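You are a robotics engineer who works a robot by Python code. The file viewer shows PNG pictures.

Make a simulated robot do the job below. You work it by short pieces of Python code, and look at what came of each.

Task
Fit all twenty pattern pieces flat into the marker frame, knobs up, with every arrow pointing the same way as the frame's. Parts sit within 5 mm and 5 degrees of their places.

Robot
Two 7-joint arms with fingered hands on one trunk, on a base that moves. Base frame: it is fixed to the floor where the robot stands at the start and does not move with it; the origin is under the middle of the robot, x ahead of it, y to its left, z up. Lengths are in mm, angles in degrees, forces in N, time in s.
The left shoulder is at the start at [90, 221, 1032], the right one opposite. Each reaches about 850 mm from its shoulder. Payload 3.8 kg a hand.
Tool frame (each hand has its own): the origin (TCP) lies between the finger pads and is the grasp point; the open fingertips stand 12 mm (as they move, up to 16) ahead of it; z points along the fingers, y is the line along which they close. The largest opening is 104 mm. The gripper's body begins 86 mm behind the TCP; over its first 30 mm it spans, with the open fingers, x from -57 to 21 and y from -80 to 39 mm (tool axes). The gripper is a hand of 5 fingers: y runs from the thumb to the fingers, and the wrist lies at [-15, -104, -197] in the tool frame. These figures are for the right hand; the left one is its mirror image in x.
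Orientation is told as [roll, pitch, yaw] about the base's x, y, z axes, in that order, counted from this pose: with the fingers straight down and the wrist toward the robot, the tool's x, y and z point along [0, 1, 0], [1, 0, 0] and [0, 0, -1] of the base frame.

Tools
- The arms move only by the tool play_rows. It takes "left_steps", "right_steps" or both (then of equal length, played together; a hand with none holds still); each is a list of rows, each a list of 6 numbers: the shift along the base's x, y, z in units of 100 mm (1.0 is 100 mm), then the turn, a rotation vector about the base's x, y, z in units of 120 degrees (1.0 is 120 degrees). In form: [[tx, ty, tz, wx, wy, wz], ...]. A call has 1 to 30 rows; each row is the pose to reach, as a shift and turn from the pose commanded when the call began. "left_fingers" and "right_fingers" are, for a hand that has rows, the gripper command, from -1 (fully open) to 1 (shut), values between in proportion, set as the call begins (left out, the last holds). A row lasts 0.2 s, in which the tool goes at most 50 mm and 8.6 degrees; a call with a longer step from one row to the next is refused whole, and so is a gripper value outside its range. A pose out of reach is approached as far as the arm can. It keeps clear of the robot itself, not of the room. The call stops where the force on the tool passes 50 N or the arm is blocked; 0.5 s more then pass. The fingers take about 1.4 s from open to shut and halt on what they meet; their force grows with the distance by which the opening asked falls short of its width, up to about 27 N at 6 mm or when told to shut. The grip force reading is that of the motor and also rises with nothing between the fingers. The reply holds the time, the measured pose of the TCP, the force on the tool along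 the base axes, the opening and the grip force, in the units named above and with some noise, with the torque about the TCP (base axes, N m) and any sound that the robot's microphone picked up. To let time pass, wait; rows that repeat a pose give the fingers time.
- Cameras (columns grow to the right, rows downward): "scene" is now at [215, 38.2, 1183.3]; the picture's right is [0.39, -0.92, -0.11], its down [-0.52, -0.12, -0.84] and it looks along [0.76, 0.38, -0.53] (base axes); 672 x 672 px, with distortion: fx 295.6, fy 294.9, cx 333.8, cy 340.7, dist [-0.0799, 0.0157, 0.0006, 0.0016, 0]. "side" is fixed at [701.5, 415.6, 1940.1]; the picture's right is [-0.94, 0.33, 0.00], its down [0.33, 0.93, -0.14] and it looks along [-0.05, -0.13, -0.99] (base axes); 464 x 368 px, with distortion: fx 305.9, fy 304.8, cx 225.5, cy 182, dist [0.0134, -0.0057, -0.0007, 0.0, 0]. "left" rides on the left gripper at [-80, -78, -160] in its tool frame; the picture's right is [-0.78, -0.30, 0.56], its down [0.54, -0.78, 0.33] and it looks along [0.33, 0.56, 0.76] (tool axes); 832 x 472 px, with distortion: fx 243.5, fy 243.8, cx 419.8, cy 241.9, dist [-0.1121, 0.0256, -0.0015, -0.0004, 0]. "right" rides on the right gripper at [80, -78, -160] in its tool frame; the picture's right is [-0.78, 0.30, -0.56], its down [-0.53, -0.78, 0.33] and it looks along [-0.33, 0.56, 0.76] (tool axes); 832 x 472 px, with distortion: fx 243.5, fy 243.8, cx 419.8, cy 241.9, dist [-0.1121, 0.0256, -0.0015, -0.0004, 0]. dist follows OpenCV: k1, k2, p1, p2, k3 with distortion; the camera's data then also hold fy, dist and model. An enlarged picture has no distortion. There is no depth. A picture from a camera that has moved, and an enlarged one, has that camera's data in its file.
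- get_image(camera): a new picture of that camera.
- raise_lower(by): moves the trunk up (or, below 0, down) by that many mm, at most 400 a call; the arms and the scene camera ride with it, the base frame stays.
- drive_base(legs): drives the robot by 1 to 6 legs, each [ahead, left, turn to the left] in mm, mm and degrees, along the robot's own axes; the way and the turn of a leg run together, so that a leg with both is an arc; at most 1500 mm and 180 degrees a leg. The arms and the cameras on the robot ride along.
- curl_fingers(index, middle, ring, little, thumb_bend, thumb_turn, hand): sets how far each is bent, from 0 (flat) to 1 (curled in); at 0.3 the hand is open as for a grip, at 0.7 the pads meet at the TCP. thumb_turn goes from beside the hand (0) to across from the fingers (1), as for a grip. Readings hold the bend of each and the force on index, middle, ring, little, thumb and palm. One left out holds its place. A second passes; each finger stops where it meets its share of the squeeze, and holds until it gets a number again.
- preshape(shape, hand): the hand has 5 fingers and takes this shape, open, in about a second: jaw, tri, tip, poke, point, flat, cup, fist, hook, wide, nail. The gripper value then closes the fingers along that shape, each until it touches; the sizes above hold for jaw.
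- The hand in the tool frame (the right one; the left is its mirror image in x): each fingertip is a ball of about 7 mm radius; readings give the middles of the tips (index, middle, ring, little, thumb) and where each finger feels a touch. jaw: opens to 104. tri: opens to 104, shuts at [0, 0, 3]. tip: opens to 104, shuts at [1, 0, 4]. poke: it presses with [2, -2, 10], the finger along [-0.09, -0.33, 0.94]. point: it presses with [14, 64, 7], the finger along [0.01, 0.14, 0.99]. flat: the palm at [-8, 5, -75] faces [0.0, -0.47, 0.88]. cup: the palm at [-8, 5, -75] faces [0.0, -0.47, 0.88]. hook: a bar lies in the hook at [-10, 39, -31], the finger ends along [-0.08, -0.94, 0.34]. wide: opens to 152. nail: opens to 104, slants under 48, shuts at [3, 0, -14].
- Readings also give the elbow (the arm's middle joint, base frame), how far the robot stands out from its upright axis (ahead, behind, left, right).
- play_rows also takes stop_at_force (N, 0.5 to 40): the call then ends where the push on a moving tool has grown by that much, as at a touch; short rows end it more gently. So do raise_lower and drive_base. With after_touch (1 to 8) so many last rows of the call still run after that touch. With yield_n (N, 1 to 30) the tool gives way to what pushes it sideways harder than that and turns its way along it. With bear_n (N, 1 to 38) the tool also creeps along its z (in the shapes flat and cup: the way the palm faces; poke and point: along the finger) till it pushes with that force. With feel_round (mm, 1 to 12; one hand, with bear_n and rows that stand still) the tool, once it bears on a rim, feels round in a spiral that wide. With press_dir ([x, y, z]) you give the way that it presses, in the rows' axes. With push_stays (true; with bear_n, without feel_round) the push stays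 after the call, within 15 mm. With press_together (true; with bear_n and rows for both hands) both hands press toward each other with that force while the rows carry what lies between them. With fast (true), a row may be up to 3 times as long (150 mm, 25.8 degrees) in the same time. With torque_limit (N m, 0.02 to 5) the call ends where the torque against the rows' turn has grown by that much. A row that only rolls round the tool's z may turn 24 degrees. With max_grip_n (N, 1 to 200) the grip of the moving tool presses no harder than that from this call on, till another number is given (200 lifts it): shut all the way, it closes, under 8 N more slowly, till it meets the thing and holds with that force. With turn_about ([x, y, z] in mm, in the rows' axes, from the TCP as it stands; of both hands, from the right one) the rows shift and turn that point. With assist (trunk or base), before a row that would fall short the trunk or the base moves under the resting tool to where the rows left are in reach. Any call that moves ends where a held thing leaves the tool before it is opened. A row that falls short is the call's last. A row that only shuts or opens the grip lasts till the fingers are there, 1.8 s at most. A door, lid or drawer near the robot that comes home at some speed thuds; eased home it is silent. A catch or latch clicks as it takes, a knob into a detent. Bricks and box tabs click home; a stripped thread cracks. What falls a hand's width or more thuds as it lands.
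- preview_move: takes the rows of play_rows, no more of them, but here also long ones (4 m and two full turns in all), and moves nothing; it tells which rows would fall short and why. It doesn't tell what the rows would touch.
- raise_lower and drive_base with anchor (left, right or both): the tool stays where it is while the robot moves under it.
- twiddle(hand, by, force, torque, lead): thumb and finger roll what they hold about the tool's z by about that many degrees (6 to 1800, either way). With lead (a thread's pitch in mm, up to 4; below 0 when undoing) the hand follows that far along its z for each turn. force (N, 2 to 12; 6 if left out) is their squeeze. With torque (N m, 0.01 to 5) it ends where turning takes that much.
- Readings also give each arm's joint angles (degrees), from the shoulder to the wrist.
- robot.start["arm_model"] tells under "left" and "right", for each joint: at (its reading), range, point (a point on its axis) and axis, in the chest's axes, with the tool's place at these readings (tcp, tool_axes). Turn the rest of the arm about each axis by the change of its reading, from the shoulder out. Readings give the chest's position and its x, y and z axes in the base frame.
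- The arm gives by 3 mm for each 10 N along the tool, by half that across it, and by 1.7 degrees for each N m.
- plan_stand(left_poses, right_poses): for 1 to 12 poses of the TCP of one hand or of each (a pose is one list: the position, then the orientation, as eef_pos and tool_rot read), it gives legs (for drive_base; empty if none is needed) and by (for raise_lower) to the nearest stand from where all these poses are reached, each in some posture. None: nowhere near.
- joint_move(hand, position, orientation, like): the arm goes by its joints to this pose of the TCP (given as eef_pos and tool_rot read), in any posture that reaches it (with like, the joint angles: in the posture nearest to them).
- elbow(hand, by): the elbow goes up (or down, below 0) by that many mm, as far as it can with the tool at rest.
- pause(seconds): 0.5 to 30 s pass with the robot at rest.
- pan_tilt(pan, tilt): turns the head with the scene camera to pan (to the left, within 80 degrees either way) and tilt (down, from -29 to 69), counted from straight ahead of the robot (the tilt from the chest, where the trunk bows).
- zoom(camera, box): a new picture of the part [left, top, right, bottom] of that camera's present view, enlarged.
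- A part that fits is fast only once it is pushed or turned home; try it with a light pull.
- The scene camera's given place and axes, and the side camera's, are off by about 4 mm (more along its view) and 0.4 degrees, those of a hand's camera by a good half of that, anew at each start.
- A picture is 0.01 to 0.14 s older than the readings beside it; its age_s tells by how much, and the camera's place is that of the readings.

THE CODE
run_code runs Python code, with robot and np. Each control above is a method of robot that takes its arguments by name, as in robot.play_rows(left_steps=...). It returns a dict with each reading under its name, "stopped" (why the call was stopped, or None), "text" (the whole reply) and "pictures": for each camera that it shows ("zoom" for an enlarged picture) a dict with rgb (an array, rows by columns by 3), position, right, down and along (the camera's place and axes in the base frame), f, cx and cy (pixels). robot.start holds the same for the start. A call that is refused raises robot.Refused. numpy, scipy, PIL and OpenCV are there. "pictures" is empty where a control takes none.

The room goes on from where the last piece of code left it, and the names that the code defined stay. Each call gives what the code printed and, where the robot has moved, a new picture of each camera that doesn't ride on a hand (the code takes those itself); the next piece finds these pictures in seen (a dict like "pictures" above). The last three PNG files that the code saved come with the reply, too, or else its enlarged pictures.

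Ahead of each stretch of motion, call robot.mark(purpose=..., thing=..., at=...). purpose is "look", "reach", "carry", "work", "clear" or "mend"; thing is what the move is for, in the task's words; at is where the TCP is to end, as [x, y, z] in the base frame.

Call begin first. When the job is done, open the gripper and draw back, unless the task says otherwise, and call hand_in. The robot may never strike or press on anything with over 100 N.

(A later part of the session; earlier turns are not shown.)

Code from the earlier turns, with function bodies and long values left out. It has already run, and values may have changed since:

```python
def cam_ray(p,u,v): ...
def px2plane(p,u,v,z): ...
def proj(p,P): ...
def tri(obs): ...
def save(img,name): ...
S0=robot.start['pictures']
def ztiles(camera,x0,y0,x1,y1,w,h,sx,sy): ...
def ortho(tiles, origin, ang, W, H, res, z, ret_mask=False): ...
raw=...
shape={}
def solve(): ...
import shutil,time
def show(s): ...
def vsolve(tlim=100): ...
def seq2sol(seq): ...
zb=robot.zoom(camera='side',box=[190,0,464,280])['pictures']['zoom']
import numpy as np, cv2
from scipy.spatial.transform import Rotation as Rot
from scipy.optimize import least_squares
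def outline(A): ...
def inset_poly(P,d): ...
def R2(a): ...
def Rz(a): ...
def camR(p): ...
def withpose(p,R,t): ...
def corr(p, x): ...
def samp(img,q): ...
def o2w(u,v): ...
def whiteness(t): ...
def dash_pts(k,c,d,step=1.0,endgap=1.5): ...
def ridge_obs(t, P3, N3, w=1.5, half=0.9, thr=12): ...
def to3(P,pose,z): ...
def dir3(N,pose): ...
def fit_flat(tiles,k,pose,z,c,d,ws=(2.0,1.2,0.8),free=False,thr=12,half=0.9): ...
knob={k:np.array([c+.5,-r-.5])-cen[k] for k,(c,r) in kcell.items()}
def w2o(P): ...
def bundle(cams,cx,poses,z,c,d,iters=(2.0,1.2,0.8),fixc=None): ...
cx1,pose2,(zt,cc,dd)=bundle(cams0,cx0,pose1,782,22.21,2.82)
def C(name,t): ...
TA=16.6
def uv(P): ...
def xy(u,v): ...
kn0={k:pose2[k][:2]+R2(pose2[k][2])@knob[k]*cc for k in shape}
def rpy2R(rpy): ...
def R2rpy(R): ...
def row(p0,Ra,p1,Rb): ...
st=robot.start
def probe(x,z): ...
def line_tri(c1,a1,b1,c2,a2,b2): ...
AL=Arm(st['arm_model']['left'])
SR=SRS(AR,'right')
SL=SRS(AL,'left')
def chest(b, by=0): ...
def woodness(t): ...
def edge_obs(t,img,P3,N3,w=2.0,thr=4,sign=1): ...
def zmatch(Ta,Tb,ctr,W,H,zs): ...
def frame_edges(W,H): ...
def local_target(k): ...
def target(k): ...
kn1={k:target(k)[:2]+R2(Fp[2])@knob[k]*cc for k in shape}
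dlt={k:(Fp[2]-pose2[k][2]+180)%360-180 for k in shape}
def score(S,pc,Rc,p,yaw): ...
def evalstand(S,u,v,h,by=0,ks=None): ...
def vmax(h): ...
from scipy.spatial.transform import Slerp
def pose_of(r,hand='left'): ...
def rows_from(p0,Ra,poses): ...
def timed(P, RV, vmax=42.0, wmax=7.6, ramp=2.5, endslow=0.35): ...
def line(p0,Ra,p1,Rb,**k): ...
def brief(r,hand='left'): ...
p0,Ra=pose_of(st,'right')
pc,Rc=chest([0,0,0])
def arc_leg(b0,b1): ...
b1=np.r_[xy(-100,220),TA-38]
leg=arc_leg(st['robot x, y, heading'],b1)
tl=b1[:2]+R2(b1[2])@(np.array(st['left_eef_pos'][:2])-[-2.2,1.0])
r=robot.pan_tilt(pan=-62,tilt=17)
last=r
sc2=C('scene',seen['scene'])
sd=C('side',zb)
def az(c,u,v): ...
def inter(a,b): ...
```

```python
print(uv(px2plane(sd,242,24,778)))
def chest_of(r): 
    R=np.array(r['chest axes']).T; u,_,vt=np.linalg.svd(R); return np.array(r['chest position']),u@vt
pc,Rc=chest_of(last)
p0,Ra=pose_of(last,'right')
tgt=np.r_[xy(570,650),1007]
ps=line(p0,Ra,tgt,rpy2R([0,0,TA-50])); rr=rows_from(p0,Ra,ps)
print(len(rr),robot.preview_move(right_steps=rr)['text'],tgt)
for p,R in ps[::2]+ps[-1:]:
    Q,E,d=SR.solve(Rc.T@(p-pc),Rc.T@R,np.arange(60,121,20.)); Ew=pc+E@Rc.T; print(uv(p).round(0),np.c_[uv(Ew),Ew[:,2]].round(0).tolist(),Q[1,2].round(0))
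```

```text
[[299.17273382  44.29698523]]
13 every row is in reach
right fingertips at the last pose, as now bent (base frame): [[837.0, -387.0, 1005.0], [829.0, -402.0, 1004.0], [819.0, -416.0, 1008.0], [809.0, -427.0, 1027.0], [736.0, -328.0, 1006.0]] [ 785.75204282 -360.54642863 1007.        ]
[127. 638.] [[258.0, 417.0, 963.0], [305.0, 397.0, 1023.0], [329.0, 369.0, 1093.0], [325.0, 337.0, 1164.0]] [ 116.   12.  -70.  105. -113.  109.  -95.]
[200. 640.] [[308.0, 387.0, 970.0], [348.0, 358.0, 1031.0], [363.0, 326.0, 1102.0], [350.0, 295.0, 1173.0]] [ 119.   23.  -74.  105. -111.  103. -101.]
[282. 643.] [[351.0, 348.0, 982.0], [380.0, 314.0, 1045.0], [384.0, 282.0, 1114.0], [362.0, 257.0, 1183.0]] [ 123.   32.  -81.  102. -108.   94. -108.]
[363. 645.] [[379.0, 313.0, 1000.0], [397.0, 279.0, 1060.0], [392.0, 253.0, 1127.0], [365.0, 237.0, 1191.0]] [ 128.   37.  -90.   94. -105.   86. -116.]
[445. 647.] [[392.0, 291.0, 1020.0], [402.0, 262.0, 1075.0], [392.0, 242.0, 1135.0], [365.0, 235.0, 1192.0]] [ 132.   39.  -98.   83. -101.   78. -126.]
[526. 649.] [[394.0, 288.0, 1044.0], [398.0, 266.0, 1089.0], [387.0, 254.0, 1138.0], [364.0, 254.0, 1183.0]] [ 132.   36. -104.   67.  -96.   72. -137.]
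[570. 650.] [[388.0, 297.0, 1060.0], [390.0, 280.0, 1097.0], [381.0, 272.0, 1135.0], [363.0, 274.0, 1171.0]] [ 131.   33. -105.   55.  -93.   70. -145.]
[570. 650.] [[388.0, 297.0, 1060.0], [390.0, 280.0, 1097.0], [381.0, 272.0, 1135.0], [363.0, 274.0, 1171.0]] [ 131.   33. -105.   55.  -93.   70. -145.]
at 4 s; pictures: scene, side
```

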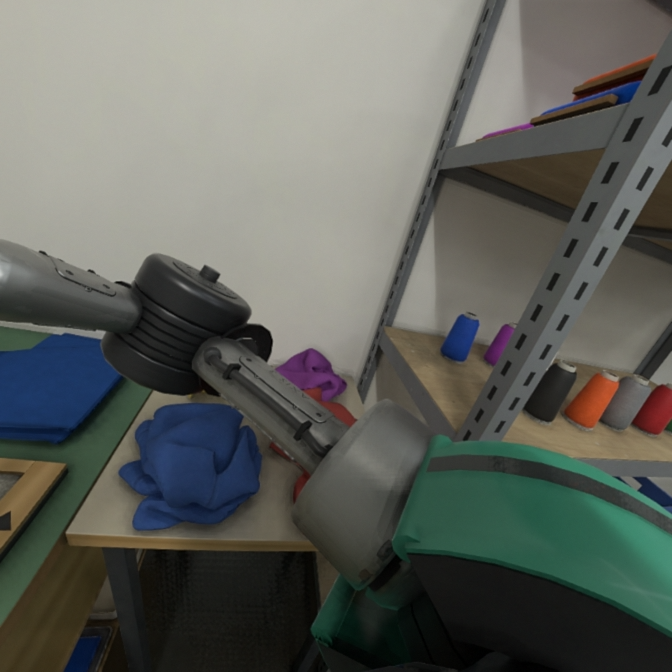

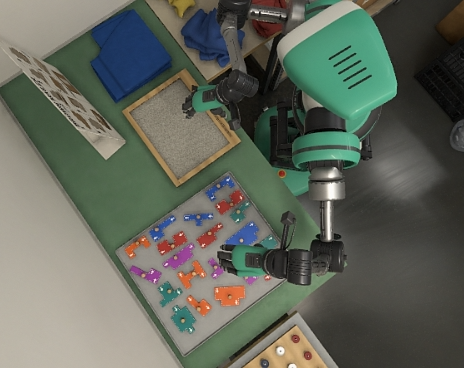

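```python
print('wall',uv(px2plane(sc2,[155,60],[392,333],779)))
robot.mark(purpose='clear',thing='idle right hand, away from the marker frame',at=[float(x) for x in tgt])
r=robot.play_rows(right_steps=rr); brief(r,'right')
robot.mark(purpose='look',thing='marker frame',at=r['left_eef_pos'])
r=robot.pan_tilt(pan=22,tilt=30)
robot.mark(purpose='reach',thing='pattern piece',at=r['left_eef_pos'])
r=robot.preshape(shape='tip',hand='left'); last=r; print(r['text'])
a=robot.get_image(camera='left'); save(a['pictures']['left']['rgb'],'a.png')
b=robot.get_image(camera='right'); save(b['pictures']['right']['rgb'],'b.png')
print(a.keys())
```

```text
wall [[594.3619449  508.41854727]
 [771.96338657 796.60494065]]
stopped None t 7.4
   eef_pos [784.5, -364.2, 1006.6]
   tool_rot [0.2, 0.1, -33.4]
   contact_force [-1.0, -1.0, 0.4]
   gripper_width 103.7
   gripper_force 0.0
   joint angles [118.8, 33.2, -79.5, 54.3, -111.7, 79.0, -147.2]
   elbow [380.1, -290.5, 1090.9]
time_s: 10.3
left_eef_pos: [675.0, 502.2, 1085.0]
left_tool_rot: [-0.1, 0.0, -21.0]
left_contact_force: [-1.1, 0.0, -0.2]
left_ft_torque: [0.0, 0.01, 0.0]
left_gripper_width: 102.9
left_gripper_force: 0.0
left_shape: tip
left_bend: [0.31, 0.92, 0.92, 0.92, 0.3, 0.97]
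left_finger forces: [0.1, 0.0, 0.0, 0.0, 0.0, 0.0]
left_fingertips: [[-0.4, 58.0, 3.3], [9.0, -2.9, -46.6], [26.3, -6.5, -49.6], [37.7, -8.7, -55.5], [-0.3, -59.2, 1.8]]
left_joint angles: [-5.9, 75.8, 84.4, 109.8, 91.4, -115.3, 6.3]
left_elbow: [438.9, 611.6, 991.4]
right_eef_pos: [784.8, -364.2, 1006.1]
right_tool_rot: [0.0, 0.0, -33.5]
right_contact_force: [0.1, 0.3, 0.3]
right_ft_torque: [0.01, -0.03, -0.01]
right_gripper_width: 103.7
right_gripper_force: 0.1
right_shape: jaw
right_bend: [0.3, 0.3, 0.3, 0.3, 0.3, 0.97]
right_finger forces: [0.0, 0.1, 0.0, 0.0, 0.0, 0.0]
right_fingertips: [[6.4, 57.9, 2.2], [-10.5, 57.9, 4.4], [-27.5, 58.5, 0.5], [-43.1, 56.9, -19.1], [-0.5, -59.2, 2.4]]
right_joint angles: [118.8, 33.2, -79.6, 54.4, -111.8, 78.9, -147.2]
right_elbow: [380.1, -290.5, 1090.9]
trunk travel left (down, up): [-125.0, 331.0]
robot x, y, heading: [187.1, 159.4, -20.9]
stands out: [820.0, 362.0, 564.0, 423.0]
chest position: [235.9, 141.7, 1042.1]
chest axes: [[0.8958, -0.3423, -0.2834], [0.3569, 0.9341, -0.0001], [0.2648, -0.1011, 0.959]]
head pan, tilt: [21.9, 29.9]
dict_keys(['stopped', 'text', 'taken', 'pictures'])
at 10 s; pictures: scene, side, a.png, b.png
```

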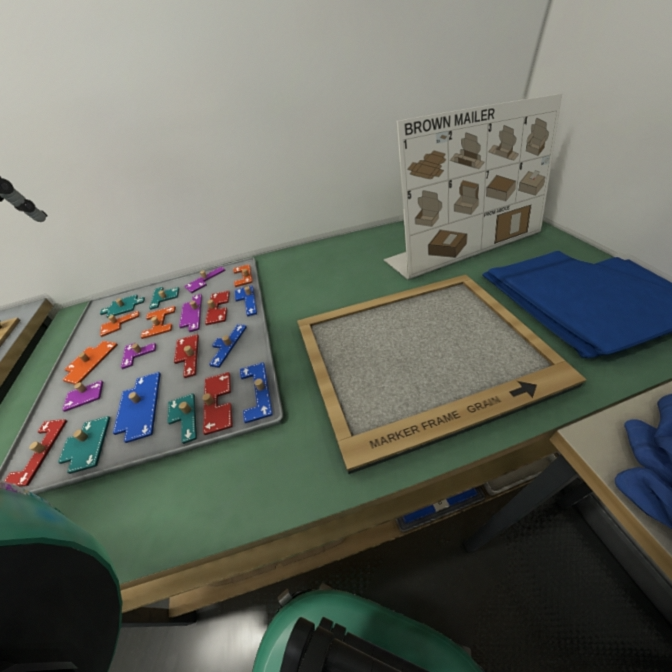

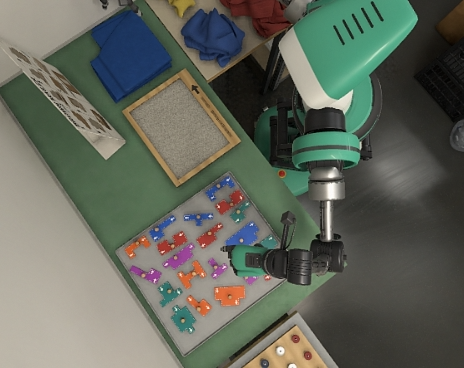

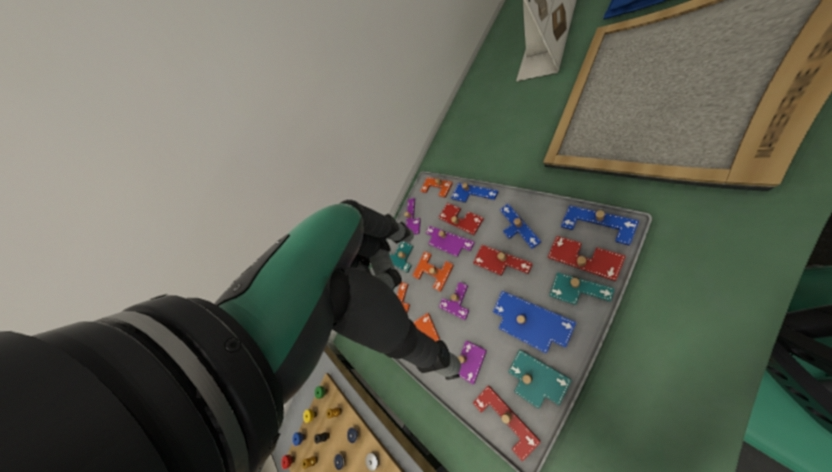

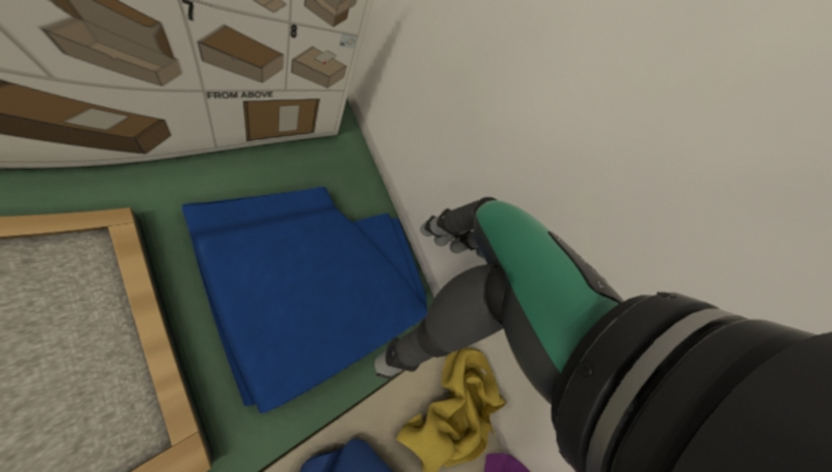

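```python
lib7=r'''
ZT_TRAY=zt
def shot(camera,Pw,cam0,pad=6,maxtiles=12,mag=None):
    # enlarged pictures covering world points Pw as seen by (corrected) full camera cam0
    q=proj(cam0,Pw); h,w=cam0['rgb'].shape[:2]
    dep=(np.array(Pw)-cam0['position'])@np.array(cam0['along']); d=(np.array(Pw)-cam0['position']); 
    q=q[(dep>0.42*np.linalg.norm(d,axis=1))&(q[:,0]>0)&(q[:,0]<w)&(q[:,1]>0)&(q[:,1]<h)]
    mag=mag or 6.; tw,th=w/mag,h/mag; T=[]
    left=q.copy()
    while len(left) and len(T)<maxtiles:
        best=None
        xs=np.unique(np.clip(np.round((left[:,0]-pad)/4)*4,0,w-tw)); ys=np.unique(np.clip(np.round((left[:,1]-pad)/4)*4,0,h-th))
        x=xs[0]
        inx=(left[:,0]<=x+tw-pad/2)|(x>=w-tw-1)
        y=np.clip(np.floor(left[inx,1].min()-pad),0,h-th)
        cov=inx&((left[:,1]<=y+th-pad/2)|(y>=h-th-1))
        x=np.clip((left[cov,0].min()+left[cov,0].max())/2-tw/2,0,w-tw); y=np.clip((left[cov,1].min()+left[cov,1].max())/2-th/2,0,h-th)
        T.append(robot.zoom(camera=camera,box=[int(x),int(y),int(x+tw),int(y+th)])['pictures']['zoom'])
        left=left[~cov]
    return T
def colmask(t,col):
    key='_m'+col
    if key not in t:
        if '_hsv' not in t: t['_hsv']=cv2.cvtColor(cv2.GaussianBlur(t['rgb'],(0,0),1.0),cv2.COLOR_RGB2HSV)
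        H,S,V=[t['_hsv'][...,i].astype(int) for i in range(3)]
        lo,hi={'red':(-8,6),'orange':(5,15),'teal':(78,98),'blue':(102,122),'purple':(135,165)}[col]
        H=np.where(H>170,H-180,H)
        t[key]=((H>=lo)&(H<=hi)&(S>(135 if col=='orange' else 85))&(V>25)).astype(np.float32)
    return t[key]
def T4(R,p): 
    T=np.eye(4); T[:3,:3]=R; T[:3,3]=p; return T
def camT(p): return T4(camR(p),np.array(p['position'],float))
def flatT(pose,z): return T4(Rz(pose[2]),np.r_[pose[:2],z])
def expT(x): return T4(Rot.from_rotvec(np.radians(x[3:6])).as_matrix(),x[:3])
def logT(T): return np.r_[T[:3,3],np.degrees(Rot.from_matrix(T[:3,:3]).as_rotvec())]
inv=np.linalg.inv
def dash_meas(tiles,k,Tcp,w,half=0.9,thr=12,step=0.8):
    # Tcp: piece pose in camera axes. returns rays (camera axes), model points, normals, weights
    P,N,_=dash_pts(k,cc,dd,step=step); P3=P@Tcp[:3,:2].T+Tcp[:3,3]; N3=N@Tcp[:3,:2].T
    D=[];II=[];S=[]
    for t in tiles:
        tc=dict(rgb=t['rgb'],_w=whiteness(t),f=t['f'],cx=t['cx'],cy=t['cy'],position=np.zeros(3),right=np.array([1.,0,0]),down=np.array([0,1.,0]),along=np.array([0,0,1.]))
        idx,q,s=ridge_obs(tc,P3,N3,w=w,half=half,thr=thr)
        if not len(idx): continue
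        d=np.c_[(q[:,0]-t['cx'])/t['f'],(q[:,1]-t['cy'])/t['f'],np.ones(len(q))]
        n=Tcp[:3,2]; X=d*((Tcp[:3,3]@n)/(d@n))[:,None]
        m=colmask(t,raw[k][0]); ok=(samp(m,proj(tc,X+1.6*N3[idx]))>.5)&((samp(m,proj(tc,X-1.2*N3[idx]))>.5)|(samp(m,proj(tc,X+3.0*N3[idx]))>.5))
        if ok.any(): D.append(d[ok]); II.append(idx[ok]); S.append(s[ok])
    if not D: return None
    D=np.concatenate(D); II=np.concatenate(II); S=np.concatenate(S)
    W=np.sqrt(np.minimum(S/np.percentile(S,75),1)); g=W>0.55
    return D[g],P[II][g],N[II][g],W[g]
def dash_res(o,Tcp):
    D,P,N,W=o; n=Tcp[:3,2]; X=D*((Tcp[:3,3]@n)/(D@n))[:,None]
    L=(X-Tcp[:3,3])@Tcp[:3,:2]; return ((L-P)*N).sum(1)*W
def locate(tiles,Twc0,world,ws=(3.0,1.6,0.8),pivot=None,sig=(3,3,3,.5,.5,.5),extra=None,verbose=False):
    # world: {k: T_world_piece}. returns refined camera pose
    piv=T4(np.eye(3),pivot if pivot is not None else Twc0[:3,3]); ipiv=inv(piv); x=np.zeros(6)
    def TT(x): return piv@expT(x)@ipiv@Twc0
    for w in ws:
        Ti=inv(TT(x)); obs={}
        for k,T in world.items():
            o=dash_meas(tiles,k,Ti@T,w)
            if o is not None and len(o[0])>=12: obs[k]=o
        ex=extra(tiles,TT(x),w) if extra else None
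        def f(x):
            Tx=TT(x); Ti=inv(Tx)
            return np.concatenate([dash_res(o,Ti@world[k])/0.15 for k,o in obs.items()]+([ex(Tx)] if ex else [])+[x/np.array(sig)])
        r=least_squares(f,x,loss='cauchy',f_scale=max(1,w*2)); x=r.x
    Ti=inv(TT(x))
    info={k:(len(o[0]),round(float(np.median(np.abs(dash_res(o,Ti@world[k])))),2)) for k,o in obs.items()}
    if ex: e=ex(TT(x)); info['felt']=(len(e)//2,round(float(np.median(np.abs(e))),2))
    return TT(x),x,info
def piece_pts(k,T,step=6.):
    P,_,_=dash_pts(k,cc,dd,step=step,endgap=0); return P@T[:3,:2].T+T[:3,3]
'''
open('lib7.py','w').write(lib7); exec(lib7)
tray={k:flatT(pose2[k],zt) for k in shape}
full=a['pictures']['left']; cam=C('left',full)
t0=time.time()
tl=shot('left',np.concatenate([piece_pts(k,tray[k]) for k in tray]),cam,maxtiles=14); print(len(tl),time.time()-t0)
print({tuple(t['position']) for t in tl},full['position'])
Tw,x,info=locate(tl,camT(cam),tray,pivot=np.array(last['left_eef_pos'])); print(x.round(2),info,time.time()-t0)
print('corr in camera axes',logT(inv(camT(full))@Tw).round(2),cx1['left'].round(2))
print('cam in tool',(inv(T4(*pose_of(last)[::-1]))@camT(full)).round(3))
pc,Rc=chest_of(last)
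for k in shape:
    for D in ([dlt[k]] if abs(dlt[k])<140 else [dlt[k],dlt[k]-360*np.sign(dlt[k])]):
        o=[]
        for y in np.arange(-150,121,10.):
            s1,i1=score(SL,pc,Rc,np.r_[kn0[k],802],TA+y); s2,i2=score(SL,pc,Rc,np.r_[kn1[k],808],TA+y+D)
            if min(s1,s2)>0 and -215<y+D<120: o.append('%d:%d/%d'%(y,s1,s2))
        if o: print(k,round(D),' '.join(o))
```

```text
14 20.48392629623413
{(np.float64(574.1), np.float64(454.0), np.float64(1242.7))} [ 574.1  454.  1242.7]
[-0.02  0.24  0.2   0.05  0.04 -0.02] {2: (269, 0.06), 3: (165, 0.08), 4: (170, 0.06), 5: (193, 0.06), 6: (517, 0.04), 7: (581, 0.04), 8: (692, 0.04), 9: (295, 0.06), 10: (276, 0.05), 11: (602, 0.04), 12: (937, 0.07), 13: (854, 0.04), 14: (377, 0.03), 15: (1078, 0.05), 16: (375, 0.05), 17: (520, 0.04), 18: (756, 0.04), 19: (1312, 0.05), 20: (737, 0.03)} 24.486030340194702
corr in camera axes [ 0.31 -1.07 -0.71 -0.04 -0.25  0.05] [ 0.55 -1.07 -0.59 -0.   -0.26 -0.  ]
cam in tool [[  -0.776    0.534    0.337  -81.433]
 [  -0.294   -0.778    0.555  -76.925]
 [   0.558    0.332    0.761 -157.558]
 [   0.       0.       0.       1.   ]]
1 -181 0:7/25 10:12/30 20:14/33 30:13/39 40:9/40 50:3/36
2 -179 40:26/2 50:20/16 60:12/25
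4 -89 -50:5/19 -40:14/28 -30:21/36 -20:24/42 -10:26/48 0:26/52 10:24/53 20:21/50 30:15/48 40:5/47
5 -192 -20:30/16 -10:36/19 0:39/23 10:42/27 20:43/32 30:43/36 40:41/42 50:38/41 60:32/36 70:27/31 80:20/27 90:10/23
6 1 -100:3/36 -90:15/41 -80:24/44 -70:32/44 -60:40/43 -50:46/41 -40:40/38 -30:38/34 -20:37/30 -10:35/25 0:39/21 10:45/16 20:39/11 30:37/1
7 91 -90:13/29 -80:23/23 -70:31/22 -60:39/17 -50:45/14 -40:50/13 -30:54/9 -20:54/6 -10:52/2
8 -83 -30:53/10 -20:50/21 -10:48/29 0:47/35 10:41/40 20:35/43 30:32/45 40:25/45 50:23/43 60:19/40 70:14/36 80:14/31 90:10/26 100:8/18 110:2/10
9 -89 -100:2/13 -90:16/19 -80:25/23 -70:33/28 -60:40/34 -50:45/40 -40:50/44 -30:53/49 -20:55/46 -10:50/41 0:44/37 10:41/34 20:34/31 30:30/29 40:26/28 50:21/28 60:20/28 70:15/27 80:9/25
10 -147 -60:29/7 -50:32/10 -40:29/13 -30:26/18 -20:24/22 -10:22/26 0:20/32 10:20/36 20:22/40 30:24/46 40:28/42 50:23/38 60:19/33 70:16/29 80:10/26 90:6/23 100:6/22 110:3/21 120:4/20
11 86 -150:4/38 -140:7/36 -130:12/35 -120:16/35 -110:22/35 -100:25/28 -90:31/27 -80:32/21 -70:34/21 -60:30/17 -50:27/13 -40:25/9 -30:25/5 -20:25/2
12 -89 -120:29/15 -110:30/19 -100:36/23 -90:34/29 -80:33/33 -70:31/38 -60:30/44 -50:25/44 -40:22/40 -30:19/36 -20:17/31 -10:15/28 0:14/25 10:14/23 20:15/21 30:17/21 40:12/21 50:6/21 60:7/22 70:2/23 80:5/23 90:3/18 100:1/14 110:0/10
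13 -58 -150:18/21 -140:25/25 -130:29/28 -120:34/32 -110:40/34 -100:43/31 -90:42/28 -80:37/23 -70:33/19 -60:29/15 -50:25/12 -40:22/8 -30:19/5 -20:17/2 -10:16/1 0:16/0 10:17/0 20:19/1 30:17/3 40:11/3 50:12/5 60:7/8 70:6/11 80:7/8 90:5/2
14 -6 -130:3/31 -120:9/38 -110:11/41 -100:14/42 -90:19/43 -80:19/43 -70:25/43 -60:23/41 -50:21/39 -40:20/35 -30:18/31 -20:17/27 -10:15/22 0:14/17 10:13/13 20:14/10 30:15/5 40:18/1
15 89 -150:5/32 -140:10/32 -130:15/31 -120:13/32 -110:19/31 -100:21/25 -90:18/24 -80:16/20 -70:14/15 -60:13/11 -50:13/8 -40:11/5 -30:8/2
16 103 -140:0/17 -130:2/18 -120:1/18 -110:6/19 -100:10/21 -90:9/17 -80:15/17 -70:17/15 -60:16/12 -50:16/7 -40:15/1 0:9/0 10:6/2
17 91 -150:1/45 -140:5/44 -130:3/41 -120:7/38 -110:13/32 -100:11/30 -90:15/24 -80:17/22 -70:16/19 -60:15/14 -50:14/10 -40:12/5 -30:8/1
18 86 -150:14/34 -140:19/32 -130:21/31 -120:22/31 -110:20/31 -100:16/30 -90:13/27 -80:9/22 -70:5/21 -60:2/16
19 -179 120:1/26
20 -89 -80:9/12 -70:5/22 -60:2/30 20:0/39 30:2/37 40:5/33 50:5/28 60:4/25 100:0/8 110:4/4 120:5/0
at 10 s; pictures: 154_zoom.png, 155_zoom.png, 156_zoom.png
```

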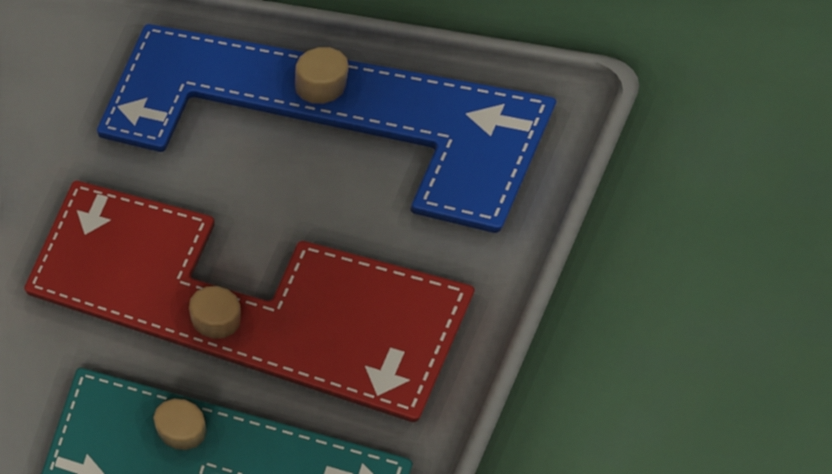

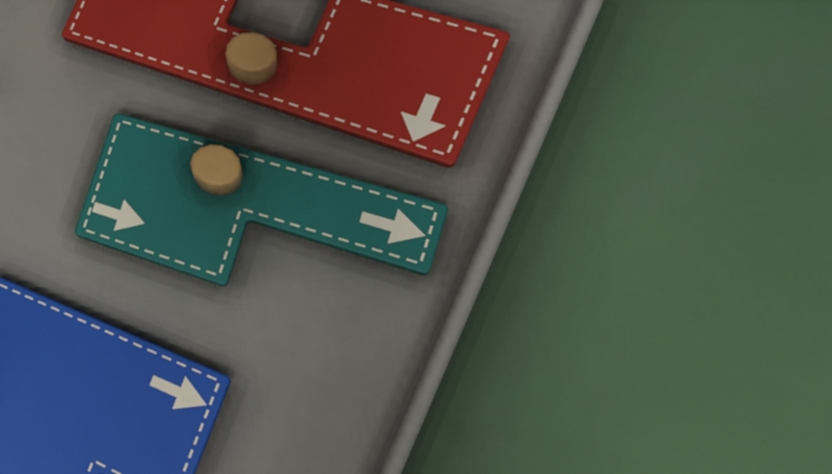

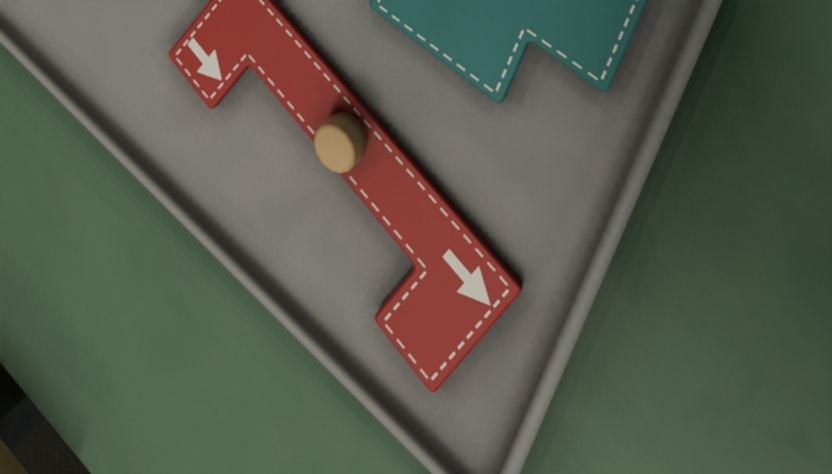

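```python
lib8=r'''
_r=np.array([[-0.7768,-0.2955,0.5561],[0.5334,-0.7781,0.3317],[0.3348,0.5543,0.7621]]).T; _u,_,_vt=np.linalg.svd(_r)
XN=T4(_u@_vt,[-80,-78.3,-159.6])
CORR=expT(np.array([0.4,-1.07,-0.65,-0.02,-0.25,0.03]))
def setT(p,T): return withpose(p,T[:3,:3],T[:3,3])
def look():
    full=robot.get_image(camera='left')['pictures']['left']
    Tg=camT(full); return full,Tg@inv(XN),Tg@CORR      # picture, tool pose, true camera pose
def yaw_of(T): return np.degrees(np.arctan2(T[1,1],T[0,1]))
def toolT(p,yaw): return T4(rpy2R([0,0,yaw]),np.array(p,float))
def path(T0,T1,dyaw=None,lift=0,drop=0,ztr=None,via=None,vmax=44.,wmax=8.2,ramp=2.5):
    p0,p1=T0[:3,3],T1[:3,3]
    d=(yaw_of(T1)-yaw_of(T0)+180)%360-180
    if dyaw is not None: d+=360*np.round((dyaw-d)/360)
    res=Rot.from_matrix((Rz(d)@T0[:3,:3]).T@T1[:3,:3]).as_rotvec()
    a=p0+[0,0,lift]; b=p1+[0,0,drop]; u=np.linspace(0,1,300)[:,None]
    c1=a+(b-a)/3; c2=a+2*(b-a)/3
    if lift: c1=a+(b-a)*0.05; c1[2]=max(a[2],ztr or 0)+22
    if drop: c2=b-(b-a)*0.05; c2[2]=max(b[2],ztr or 0)+22
    if via is not None: c1=c1+via; c2=c2+via
    B=(1-u)**3*a+3*u*(1-u)**2*c1+3*u*u*(1-u)*c2+u**3*b
    h=np.r_[0,np.cumsum(np.linalg.norm(np.diff(B[:,:2],axis=0),axis=1)+1e-6+0.15*np.abs(np.diff(B[:,2])))]; h/=h[-1]
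    P=[B];Hs=[h]; v=np.linspace(0,1,20)[:,None]
    if lift: P.insert(0,(p0+v*(a-p0))[:-1]); Hs.insert(0,np.zeros(19))
    if drop: P.append((b+v*(p1-b))[1:]); Hs.append(np.ones(19))
    P=np.concatenate(P); Hs=np.concatenate(Hs)
    RV=Rot.from_euler('z',(d*Hs)[:,None],degrees=True)*Rot.from_matrix(T0[:3,:3])*Rot.from_rotvec(Hs[:,None]*res)
    # slower near the table
    dp=np.linalg.norm(np.diff(P,axis=0),axis=1); dr=np.degrees((RV[1:]*RV[:-1].inv()).magnitude())
    s0=np.r_[0,np.cumsum(dp)][:-1]; s1=dp.sum()-s0
    vl=np.full(len(dp),vmax)
    if lift: vl=np.minimum(vl,np.maximum(14,14+(s0-lift)*0.8))
    if drop: vl=np.minimum(vl,np.maximum(14,14+(s1-drop)*0.8))
    s=np.r_[0,np.cumsum(np.maximum(np.maximum(dp/vl,dr/wmax),1e-6))]; L=s[-1]; n=max(1,int(L))
    while True:
        i=np.arange(n)+0.5; w=np.minimum(1,np.minimum((i+0.5)/(1.6 if lift else ramp),(n-i+0.35)/(1.6 if drop else ramp)))
        if w.sum()>=L: break
        n+=1
    x=np.interp(np.cumsum(w)/w.sum()*L,s,np.arange(len(s)))
    Pi=np.stack([np.interp(x,np.arange(len(s)),P[:,j]) for j in range(3)],1)
    Ri=Slerp(np.arange(len(s)),RV)(np.clip(x,0,len(s)-1)).as_matrix()
    return [T4(R,p) for p,R in zip(Pi,Ri)]
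def mkrows(T0,Ts):
    out=[];prev=np.zeros(3)
    for T in Ts:
        rv=np.degrees(Rot.from_matrix(T[:3,:3]@T0[:3,:3].T).as_rotvec()); n=np.linalg.norm(rv)
        if n>90:
            alt=rv*(n-360)/n
            if np.linalg.norm(alt-prev)<np.linalg.norm(rv-prev): rv=alt
        prev=rv; out.append([float(x) for x in np.r_[(T[:3,3]-T0[:3,3])/100,rv/120]])
    return out
def pv(rows):
    t=robot.preview_move(left_steps=rows)['text'].split('\n')[0]; return t.startswith('every'),t
def fl(p): return [round(float(x),1) for x in p]
LOG=[]
def play(rows,**k):
    global last
    r=robot.play_rows(left_steps=rows,**k); last=r; LOG.append(r); return r
def st1(r): 
    print('  stop',r['stopped'],'t',r['time_s'],'F',r['left_contact_force'],'w',r['left_gripper_width'],'gf',r['left_gripper_force'],'q',r['left_joint angles'],'elbow z',r['left_elbow'][2])
def tdesc(T): return np.r_[T[:3,3],R2rpy(T[:3,:3])].round(2)
def pdesc(T): return np.r_[T[:3,3],Rot.from_matrix(T[:3,:3]).as_euler('xyz',degrees=True)].round(2)
def knobw(k,T): return T[:3,:2]@(knob[k]*cc)+T[:3,3]
'''
open('lib8.py','w').write(lib8); exec(lib8)
full,Tt,Tc=look(); print(tdesc(Tt))
k=10; psi=TA+25
T1=toolT(np.r_[kn0[k],zt+14+26],psi)
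Ts=path(Tt,T1,drop=0); rows=mkrows(Tt,Ts); print(len(rows),pv(rows))
for T in Ts: print(tdesc(T))
```

```text
[ 6.76060e+02  5.00640e+02  1.08323e+03  1.00000e-02 -8.00000e-02
 -2.09600e+01]
10 (True, 'every row is in reach')
[ 6.80710e+02  5.08750e+02  1.07094e+03  1.00000e-02 -8.00000e-02
 -1.79400e+01]
[ 6.90020e+02  5.24970e+02  1.04636e+03  1.00000e-02 -7.00000e-02
 -1.18900e+01]
[ 7.01650e+02  5.45250e+02  1.01564e+03  1.00000e-02 -6.00000e-02
 -4.34000e+00]
[ 7.1329e+02  5.6552e+02  9.8491e+02  1.0000e-02 -5.0000e-02  3.2200e+00]
[ 7.2492e+02  5.8580e+02  9.5419e+02  0.0000e+00 -4.0000e-02  1.0770e+01]
[ 7.3655e+02  6.0608e+02  9.2346e+02  0.0000e+00 -3.0000e-02  1.8330e+01]
[ 7.4819e+02  6.2635e+02  8.9274e+02  0.0000e+00 -2.0000e-02  2.5880e+01]
[ 7.5982e+02  6.4663e+02  8.6202e+02  0.0000e+00 -1.0000e-02  3.3440e+01]
[768.43 661.63 839.28   0.    -0.    39.03]
[772.38 668.53 828.84  -0.    -0.    41.6 ]
at 10 s; pictures: scene, side
```

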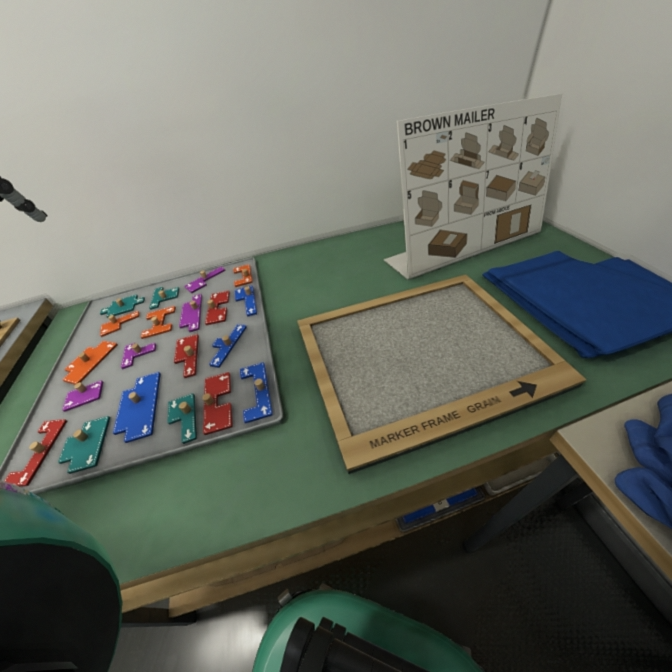

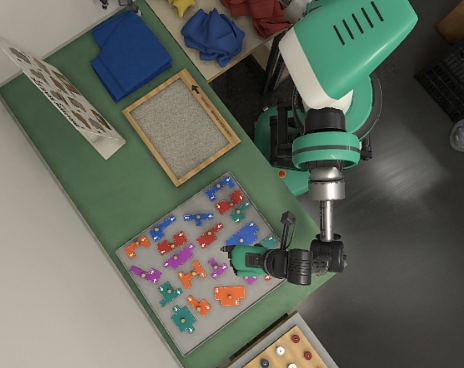

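```python
np.set_printoptions(suppress=True,linewidth=160)
def name(k): return '%s pattern piece'%raw[k][0]
T1=toolT(np.r_[kn0[k],zt+44],psi)
rows=mkrows(Tt,path(Tt,T1))
robot.mark(purpose='reach',thing=name(k),at=fl(np.r_[kn0[k],zt+15]))
r=play(rows,left_fingers=0.48); st1(r); print(r['left_fingertips'],r['left_eef_pos'],r['left_tool_rot'],r['chest position'],r['pictures'].keys())
full,Tt,Tc=look(); print(tdesc(Tt),tdesc(T1))
near=[j for j in tray if np.linalg.norm(tray[j][:2,3]-kn0[k])<130]
tl=shot('left',np.concatenate([piece_pts(k,tray[k])]),setT(full,Tc),maxtiles=4,mag=4); print(len(tl))
Tw,x,info=locate(tl,Tc,{j:tray[j] for j in near},pivot=Tt[:3,3]); print(x.round(2),info)
save(full['rgb'],'a.png')
z=robot.zoom(camera='left',box=[330,220,490,340])['pictures']['zoom']
im=z['rgb'].copy(); zc_=setT(z,Tw)
for tp in (r['left_fingertips'][0],r['left_fingertips'][4]):
    Pw=(Tw@inv(CORR)@inv(XN))@np.r_[tp,1]; q=proj(zc_,Pw[:3])[0]; cv2.circle(im,(int(q[0]),int(q[1])),int(7*z['f']/((Pw[:3]-Tw[:3,3])@Tw[:3,2])),(255,255,0),1)
save(im,'b.png')
```

```text
stop None t 13.4 F [0.8, -0.1, -0.4] w 29.6 gf 0.1 q [-18.1, 56.2, 60.6, 103.2, 40.7, -86.4, 39.5] elbow z 906.3
[[0.6, 21.0, 3.9], [9.2, -3.4, -46.5], [24.6, -6.9, -56.0], [36.0, -8.2, -62.1], [-0.9, -21.6, 3.3]] [772.3, 670.2, 834.1] [0.0, -0.3, 41.3] [235.9, 141.7, 1042.2] dict_keys([])
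[774.37 669.39 834.45   0.03  -0.3   41.26] [772.38 668.53 832.84   0.     0.    41.6 ]
2
[ 1.53  0.63 -2.2   0.01  0.06  0.1 ] {10: (303, 0.01), 11: (73, 0.0), 14: (73, 0.01)}
at 13 s; pictures: scene, side, a.png, b.png
```

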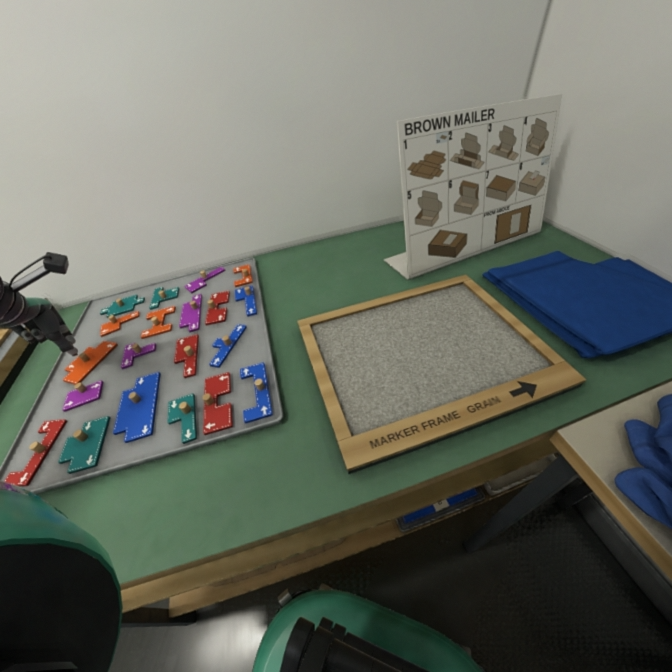

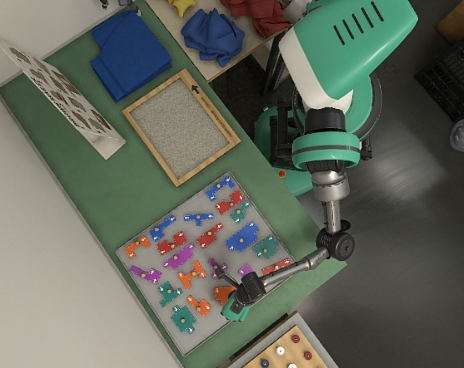

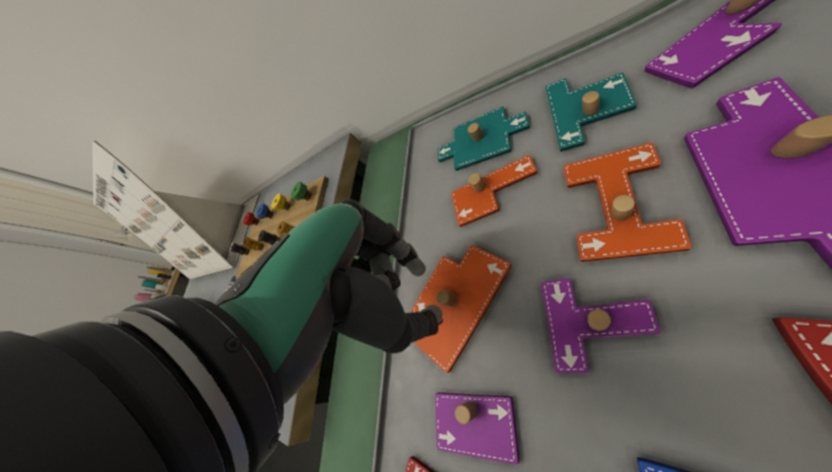

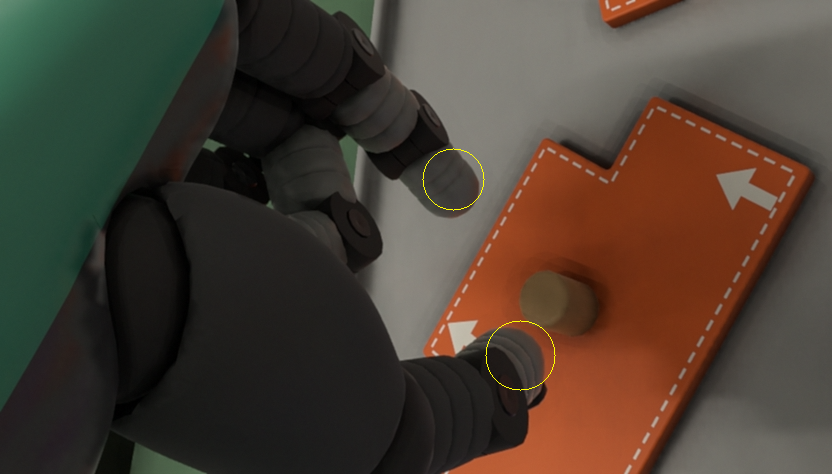

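```python
TwH=Tw.copy(); ZH=z
fs=seen['scene']; csn=C('scene',fs)
ts=shot('scene',np.concatenate([piece_pts(j,tray[j]) for j in (10,11,14,15,17,12,6,5)]),csn,maxtiles=4)
Ts_,x,info=locate(ts,camT(csn),tray,pivot=np.r_[kn0[10],790]); print(x.round(2),info)
q=proj(setT(fs,Ts_),np.r_[kn0[10],825])[0]
ZS=robot.zoom(camera='scene',box=[int(q[0]-50),int(q[1]-50),int(q[0]+50),int(q[1]+50)])['pictures']['zoom']
q=proj(C('side',S0['side']),np.r_[kn0[10],825])[0]
ZD=robot.zoom(camera='side',box=[int(q[0]-36),int(q[1]-29),int(q[0]+36),int(q[1]+29)])['pictures']['zoom']
Tool=TwH@inv(CORR)@inv(XN)
tips=[np.array(last['left_fingertips'][i]) for i in (0,4)]
def draw(cam,pts,up=1,rad=7):
    im=cv2.resize(cam['rgb'],None,fx=up,fy=up,interpolation=cv2.INTER_CUBIC)
    im=(255*(im/255.)**0.7).astype(np.uint8)
    for Pw in pts:
        q=(proj(cam,Pw)[0]+.5)*up-.5; cv2.circle(im,(int(q[0]*16),int(q[1]*16)),int(16*up*rad*cam['f']/((Pw-cam['position'])@cam['along'])),(255,255,0),1,cv2.LINE_AA,4)
    return im
PT=[(Tool@np.r_[t,1])[:3] for t in tips]
save(draw(setT(ZS,Ts_),PT,2)[200:1100,200:1100],'a.png'); save(draw(C('side',ZD),PT,2),'b.png'); save(draw(setT(ZH,TwH),PT,3)[300:1350,1000:2000],'c.png')
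```

```text
[ 0.72 -0.35 -0.49 -0.   -0.01  0.  ] {1: (252, 0.09), 2: (250, 0.09), 3: (80, 0.06), 5: (207, 0.04), 6: (496, 0.05), 7: (306, 0.05), 8: (256, 0.06), 10: (278, 0.05), 11: (327, 0.05), 12: (254, 0.03), 13: (149, 0.04), 14: (301, 0.04), 15: (609, 0.04), 16: (72, 0.04), 17: (246, 0.03), 18: (18, 0.01), 19: (115, 0.02)}
at 13 s; pictures: a.png, b.png, c.png
```

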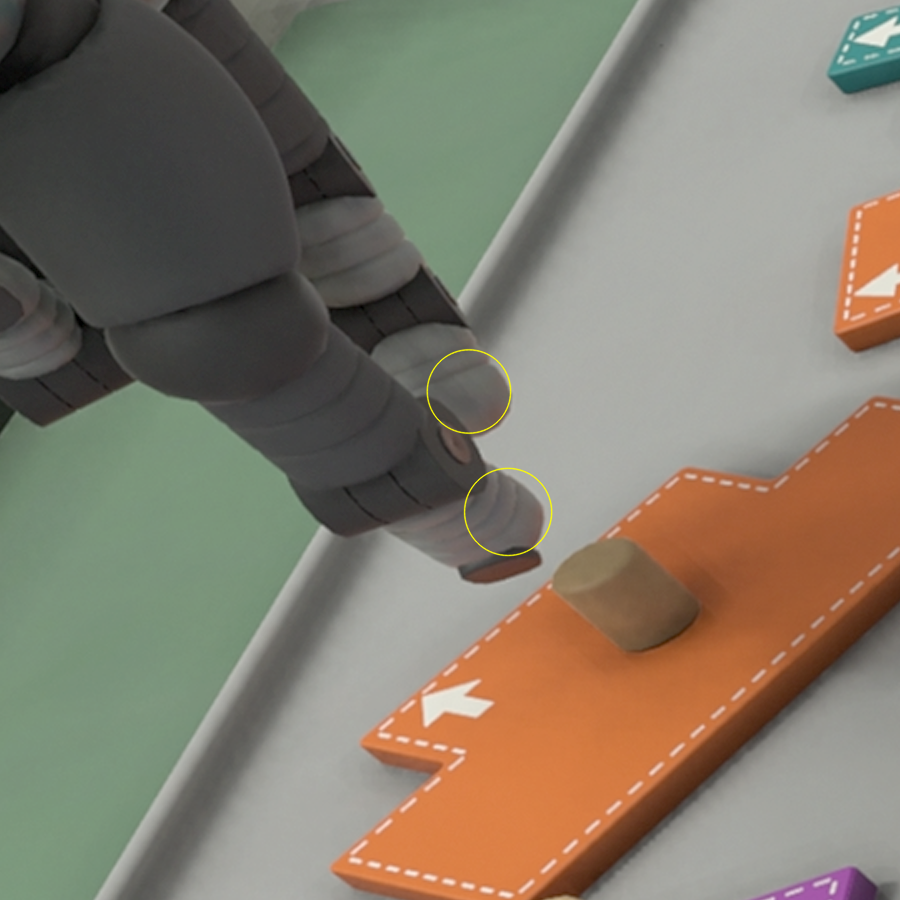

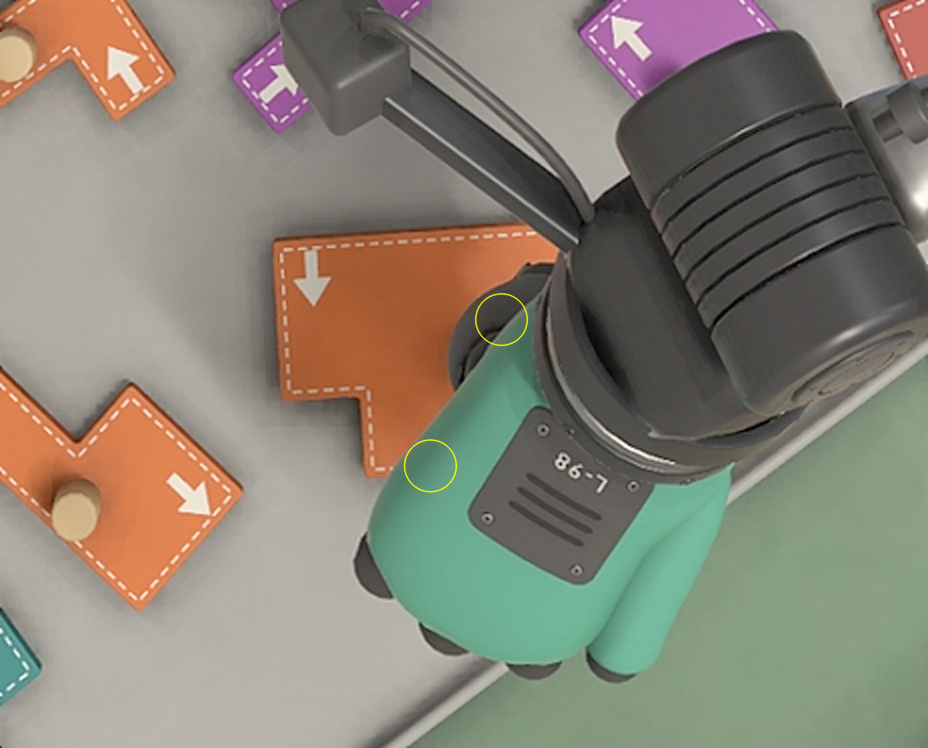

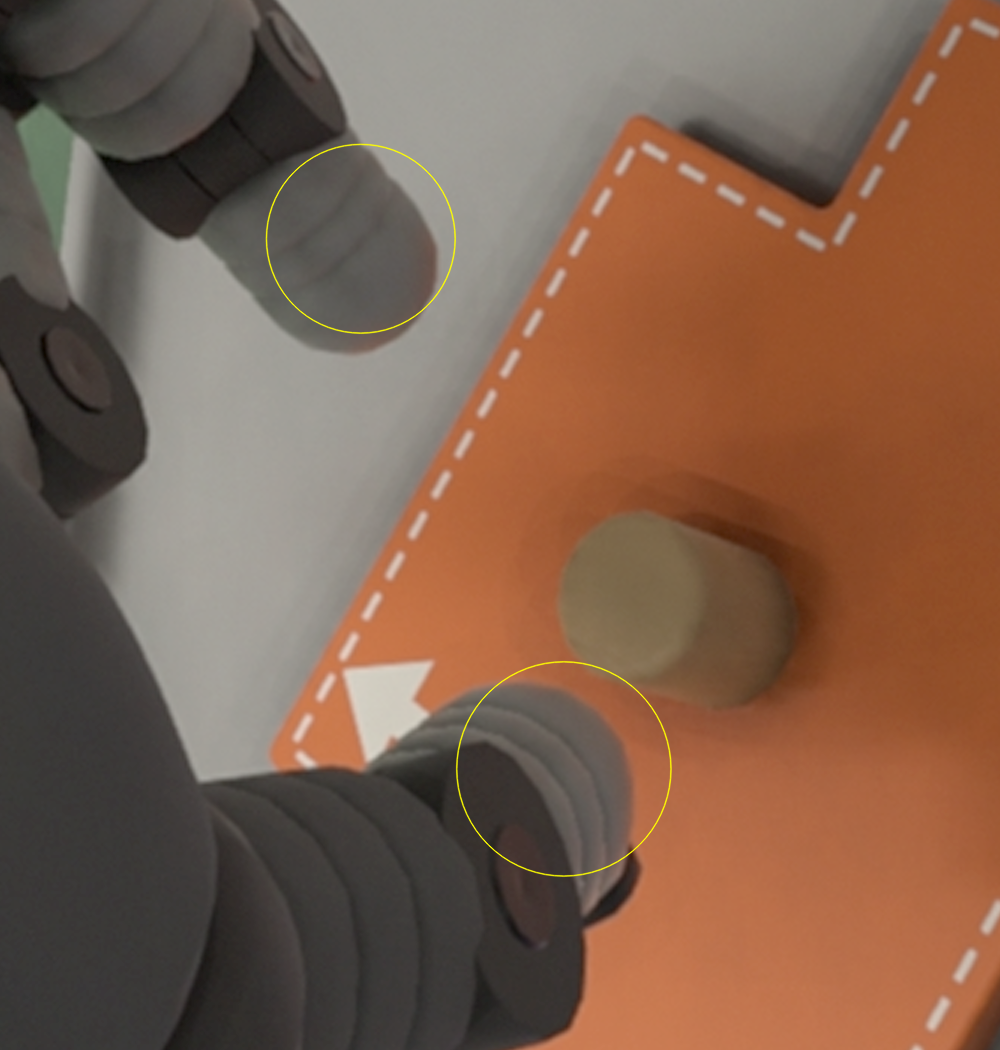

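```python
cH=setT(ZH,TwH); cS=setT(ZS,Ts_)
def up2(u,v,ou,ov,up): return (u+ou+.5)/up-.5,(v+ov+.5)/up-.5
for nm,h,s_,tp in (('index',(348,264),(471,397),tips[0]),('thumb',(526,790),(500,517),tips[1])):
    X,res=tri([(cH,*up2(*h,1000,300,3)),(cS,*up2(*s_,200,200,2))])
    print(nm,X.round(1),np.round(res,2),'in tool',(inv(Tool)@np.r_[X,1])[:3].round(2),tp)
    # along hand-camera ray at nominal depth
    d=cam_ray(cH,*up2(*h,1000,300,3))[0]; d/=np.linalg.norm(d); Pn=(Tool@np.r_[tp,1])[:3]; X=cH['position']+d*((Pn-cH['position'])@d)
    print('   ray only',(inv(Tool)@np.r_[X,1])[:3].round(2)-tp)
print('reading in Tool',(inv(Tool)@np.r_[last['left_eef_pos'],1])[:3].round(2),'cam-derived',(inv(Tool)@Tt[:,3])[:3].round(2))
Rc_=chest_of(last); p,R=AL.fk(np.array(last['left_joint angles'])); print('fk',Rc_[0]+Rc_[1]@p,tdesc(Tool))
```

```text
index [789.6 683.9 828.5] [0.81 0.81] in tool [ 1.33 19.44  3.85] [ 0.6 21.   3.9]
   ray only [ 1.64 -1.32 -0.05]
thumb [758.7 656.3 829.2] [0.87 0.87] in tool [  1.07 -21.93   2.99] [ -0.9 -21.6   3.3]
   ray only [ 2.53 -0.46 -1.13]
reading in Tool [ 2.52 -2.57 -1.85] cam-derived [ 0.54 -1.56 -2.2 ]
fk [771.55235599 669.1831312  834.5537475 ] [775.9  670.02 832.26   0.08  -0.26  41.36]
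at 13 s; pictures: none, as the robot has not moved
```

```python
XC=inv(expT(np.array([1.9,-1.3,-0.6,0,0,0])))@XN@CORR
GZ=14.0
def down_path(T0,T1,n,lead=0.5):
    # sideways error and turn are taken out in the first part of the descent
    out=[]; d=logT(T4(T1[:3,:3]@T0[:3,:3].T,T1[:3,3]-T0[:3,3]))
    for i in range(1,n+1):
        u=i/n; uz=np.sin(u*np.pi/2)*0.6+u*0.4; uh=min(1,u/lead)
        out.append(T4(Rot.from_rotvec(np.radians(d[3:])*uh).as_matrix()@T0[:3,:3],T0[:3,3]+d[:3]*[uh,uh,uz]))
    return out
Tool=TwH@inv(XC)
Tg=toolT(np.r_[kn0[k],zt+GZ],yaw_of(Tool)); print(tdesc(Tool),tdesc(Tg))
r=play(mkrows(Tool,down_path(Tool,Tg,4)),stop_at_force=5); st1(r)
def measure_pick(k,mag=4):
    full,Tt,Tc=look(); Tc=Tt@XC
    tl=shot('left',piece_pts(k,tray[k]),setT(full,Tc),maxtiles=3,mag=mag)
    near=[j for j in tray if np.linalg.norm(tray[j][:2,3]-tray[k][:2,3])<150]
    Tw,x,info=locate(tl,Tc,{j:tray[j] for j in near},pivot=Tt[:3,3],sig=(3,3,3,.3,.3,.3))
    return Tw@inv(XC),x,info,tl
Tool,x,info,tl=measure_pick(k); print(tdesc(Tool),x.round(2),info,'knob in tool',(inv(Tool)@np.r_[knobw(k,tray[k]),1]).round(2))
```

```text
[773.67 670.58 832.85   0.08  -0.26  41.36] [772.38 668.53 802.84   0.     0.    41.36]
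  stop None t 15.0 F [0.2, -0.4, 0.1] w 29.6 gf 0.2 q [-18.2, 54.3, 57.4, 102.9, 39.3, -83.6, 40.9] elbow z 898.9
[773.1  668.76 804.25   0.05   0.43  41.81] [ 1.17  1.66 -0.45 -0.06 -0.    0.1 ] {10: (229, 0.01), 11: (34, 0.0), 14: (62, 0.01)} knob in tool [ 0.29 -0.57 15.42  1.  ]
at 15 s; pictures: scene, side, 173_zoom.png, 174_zoom.png
```

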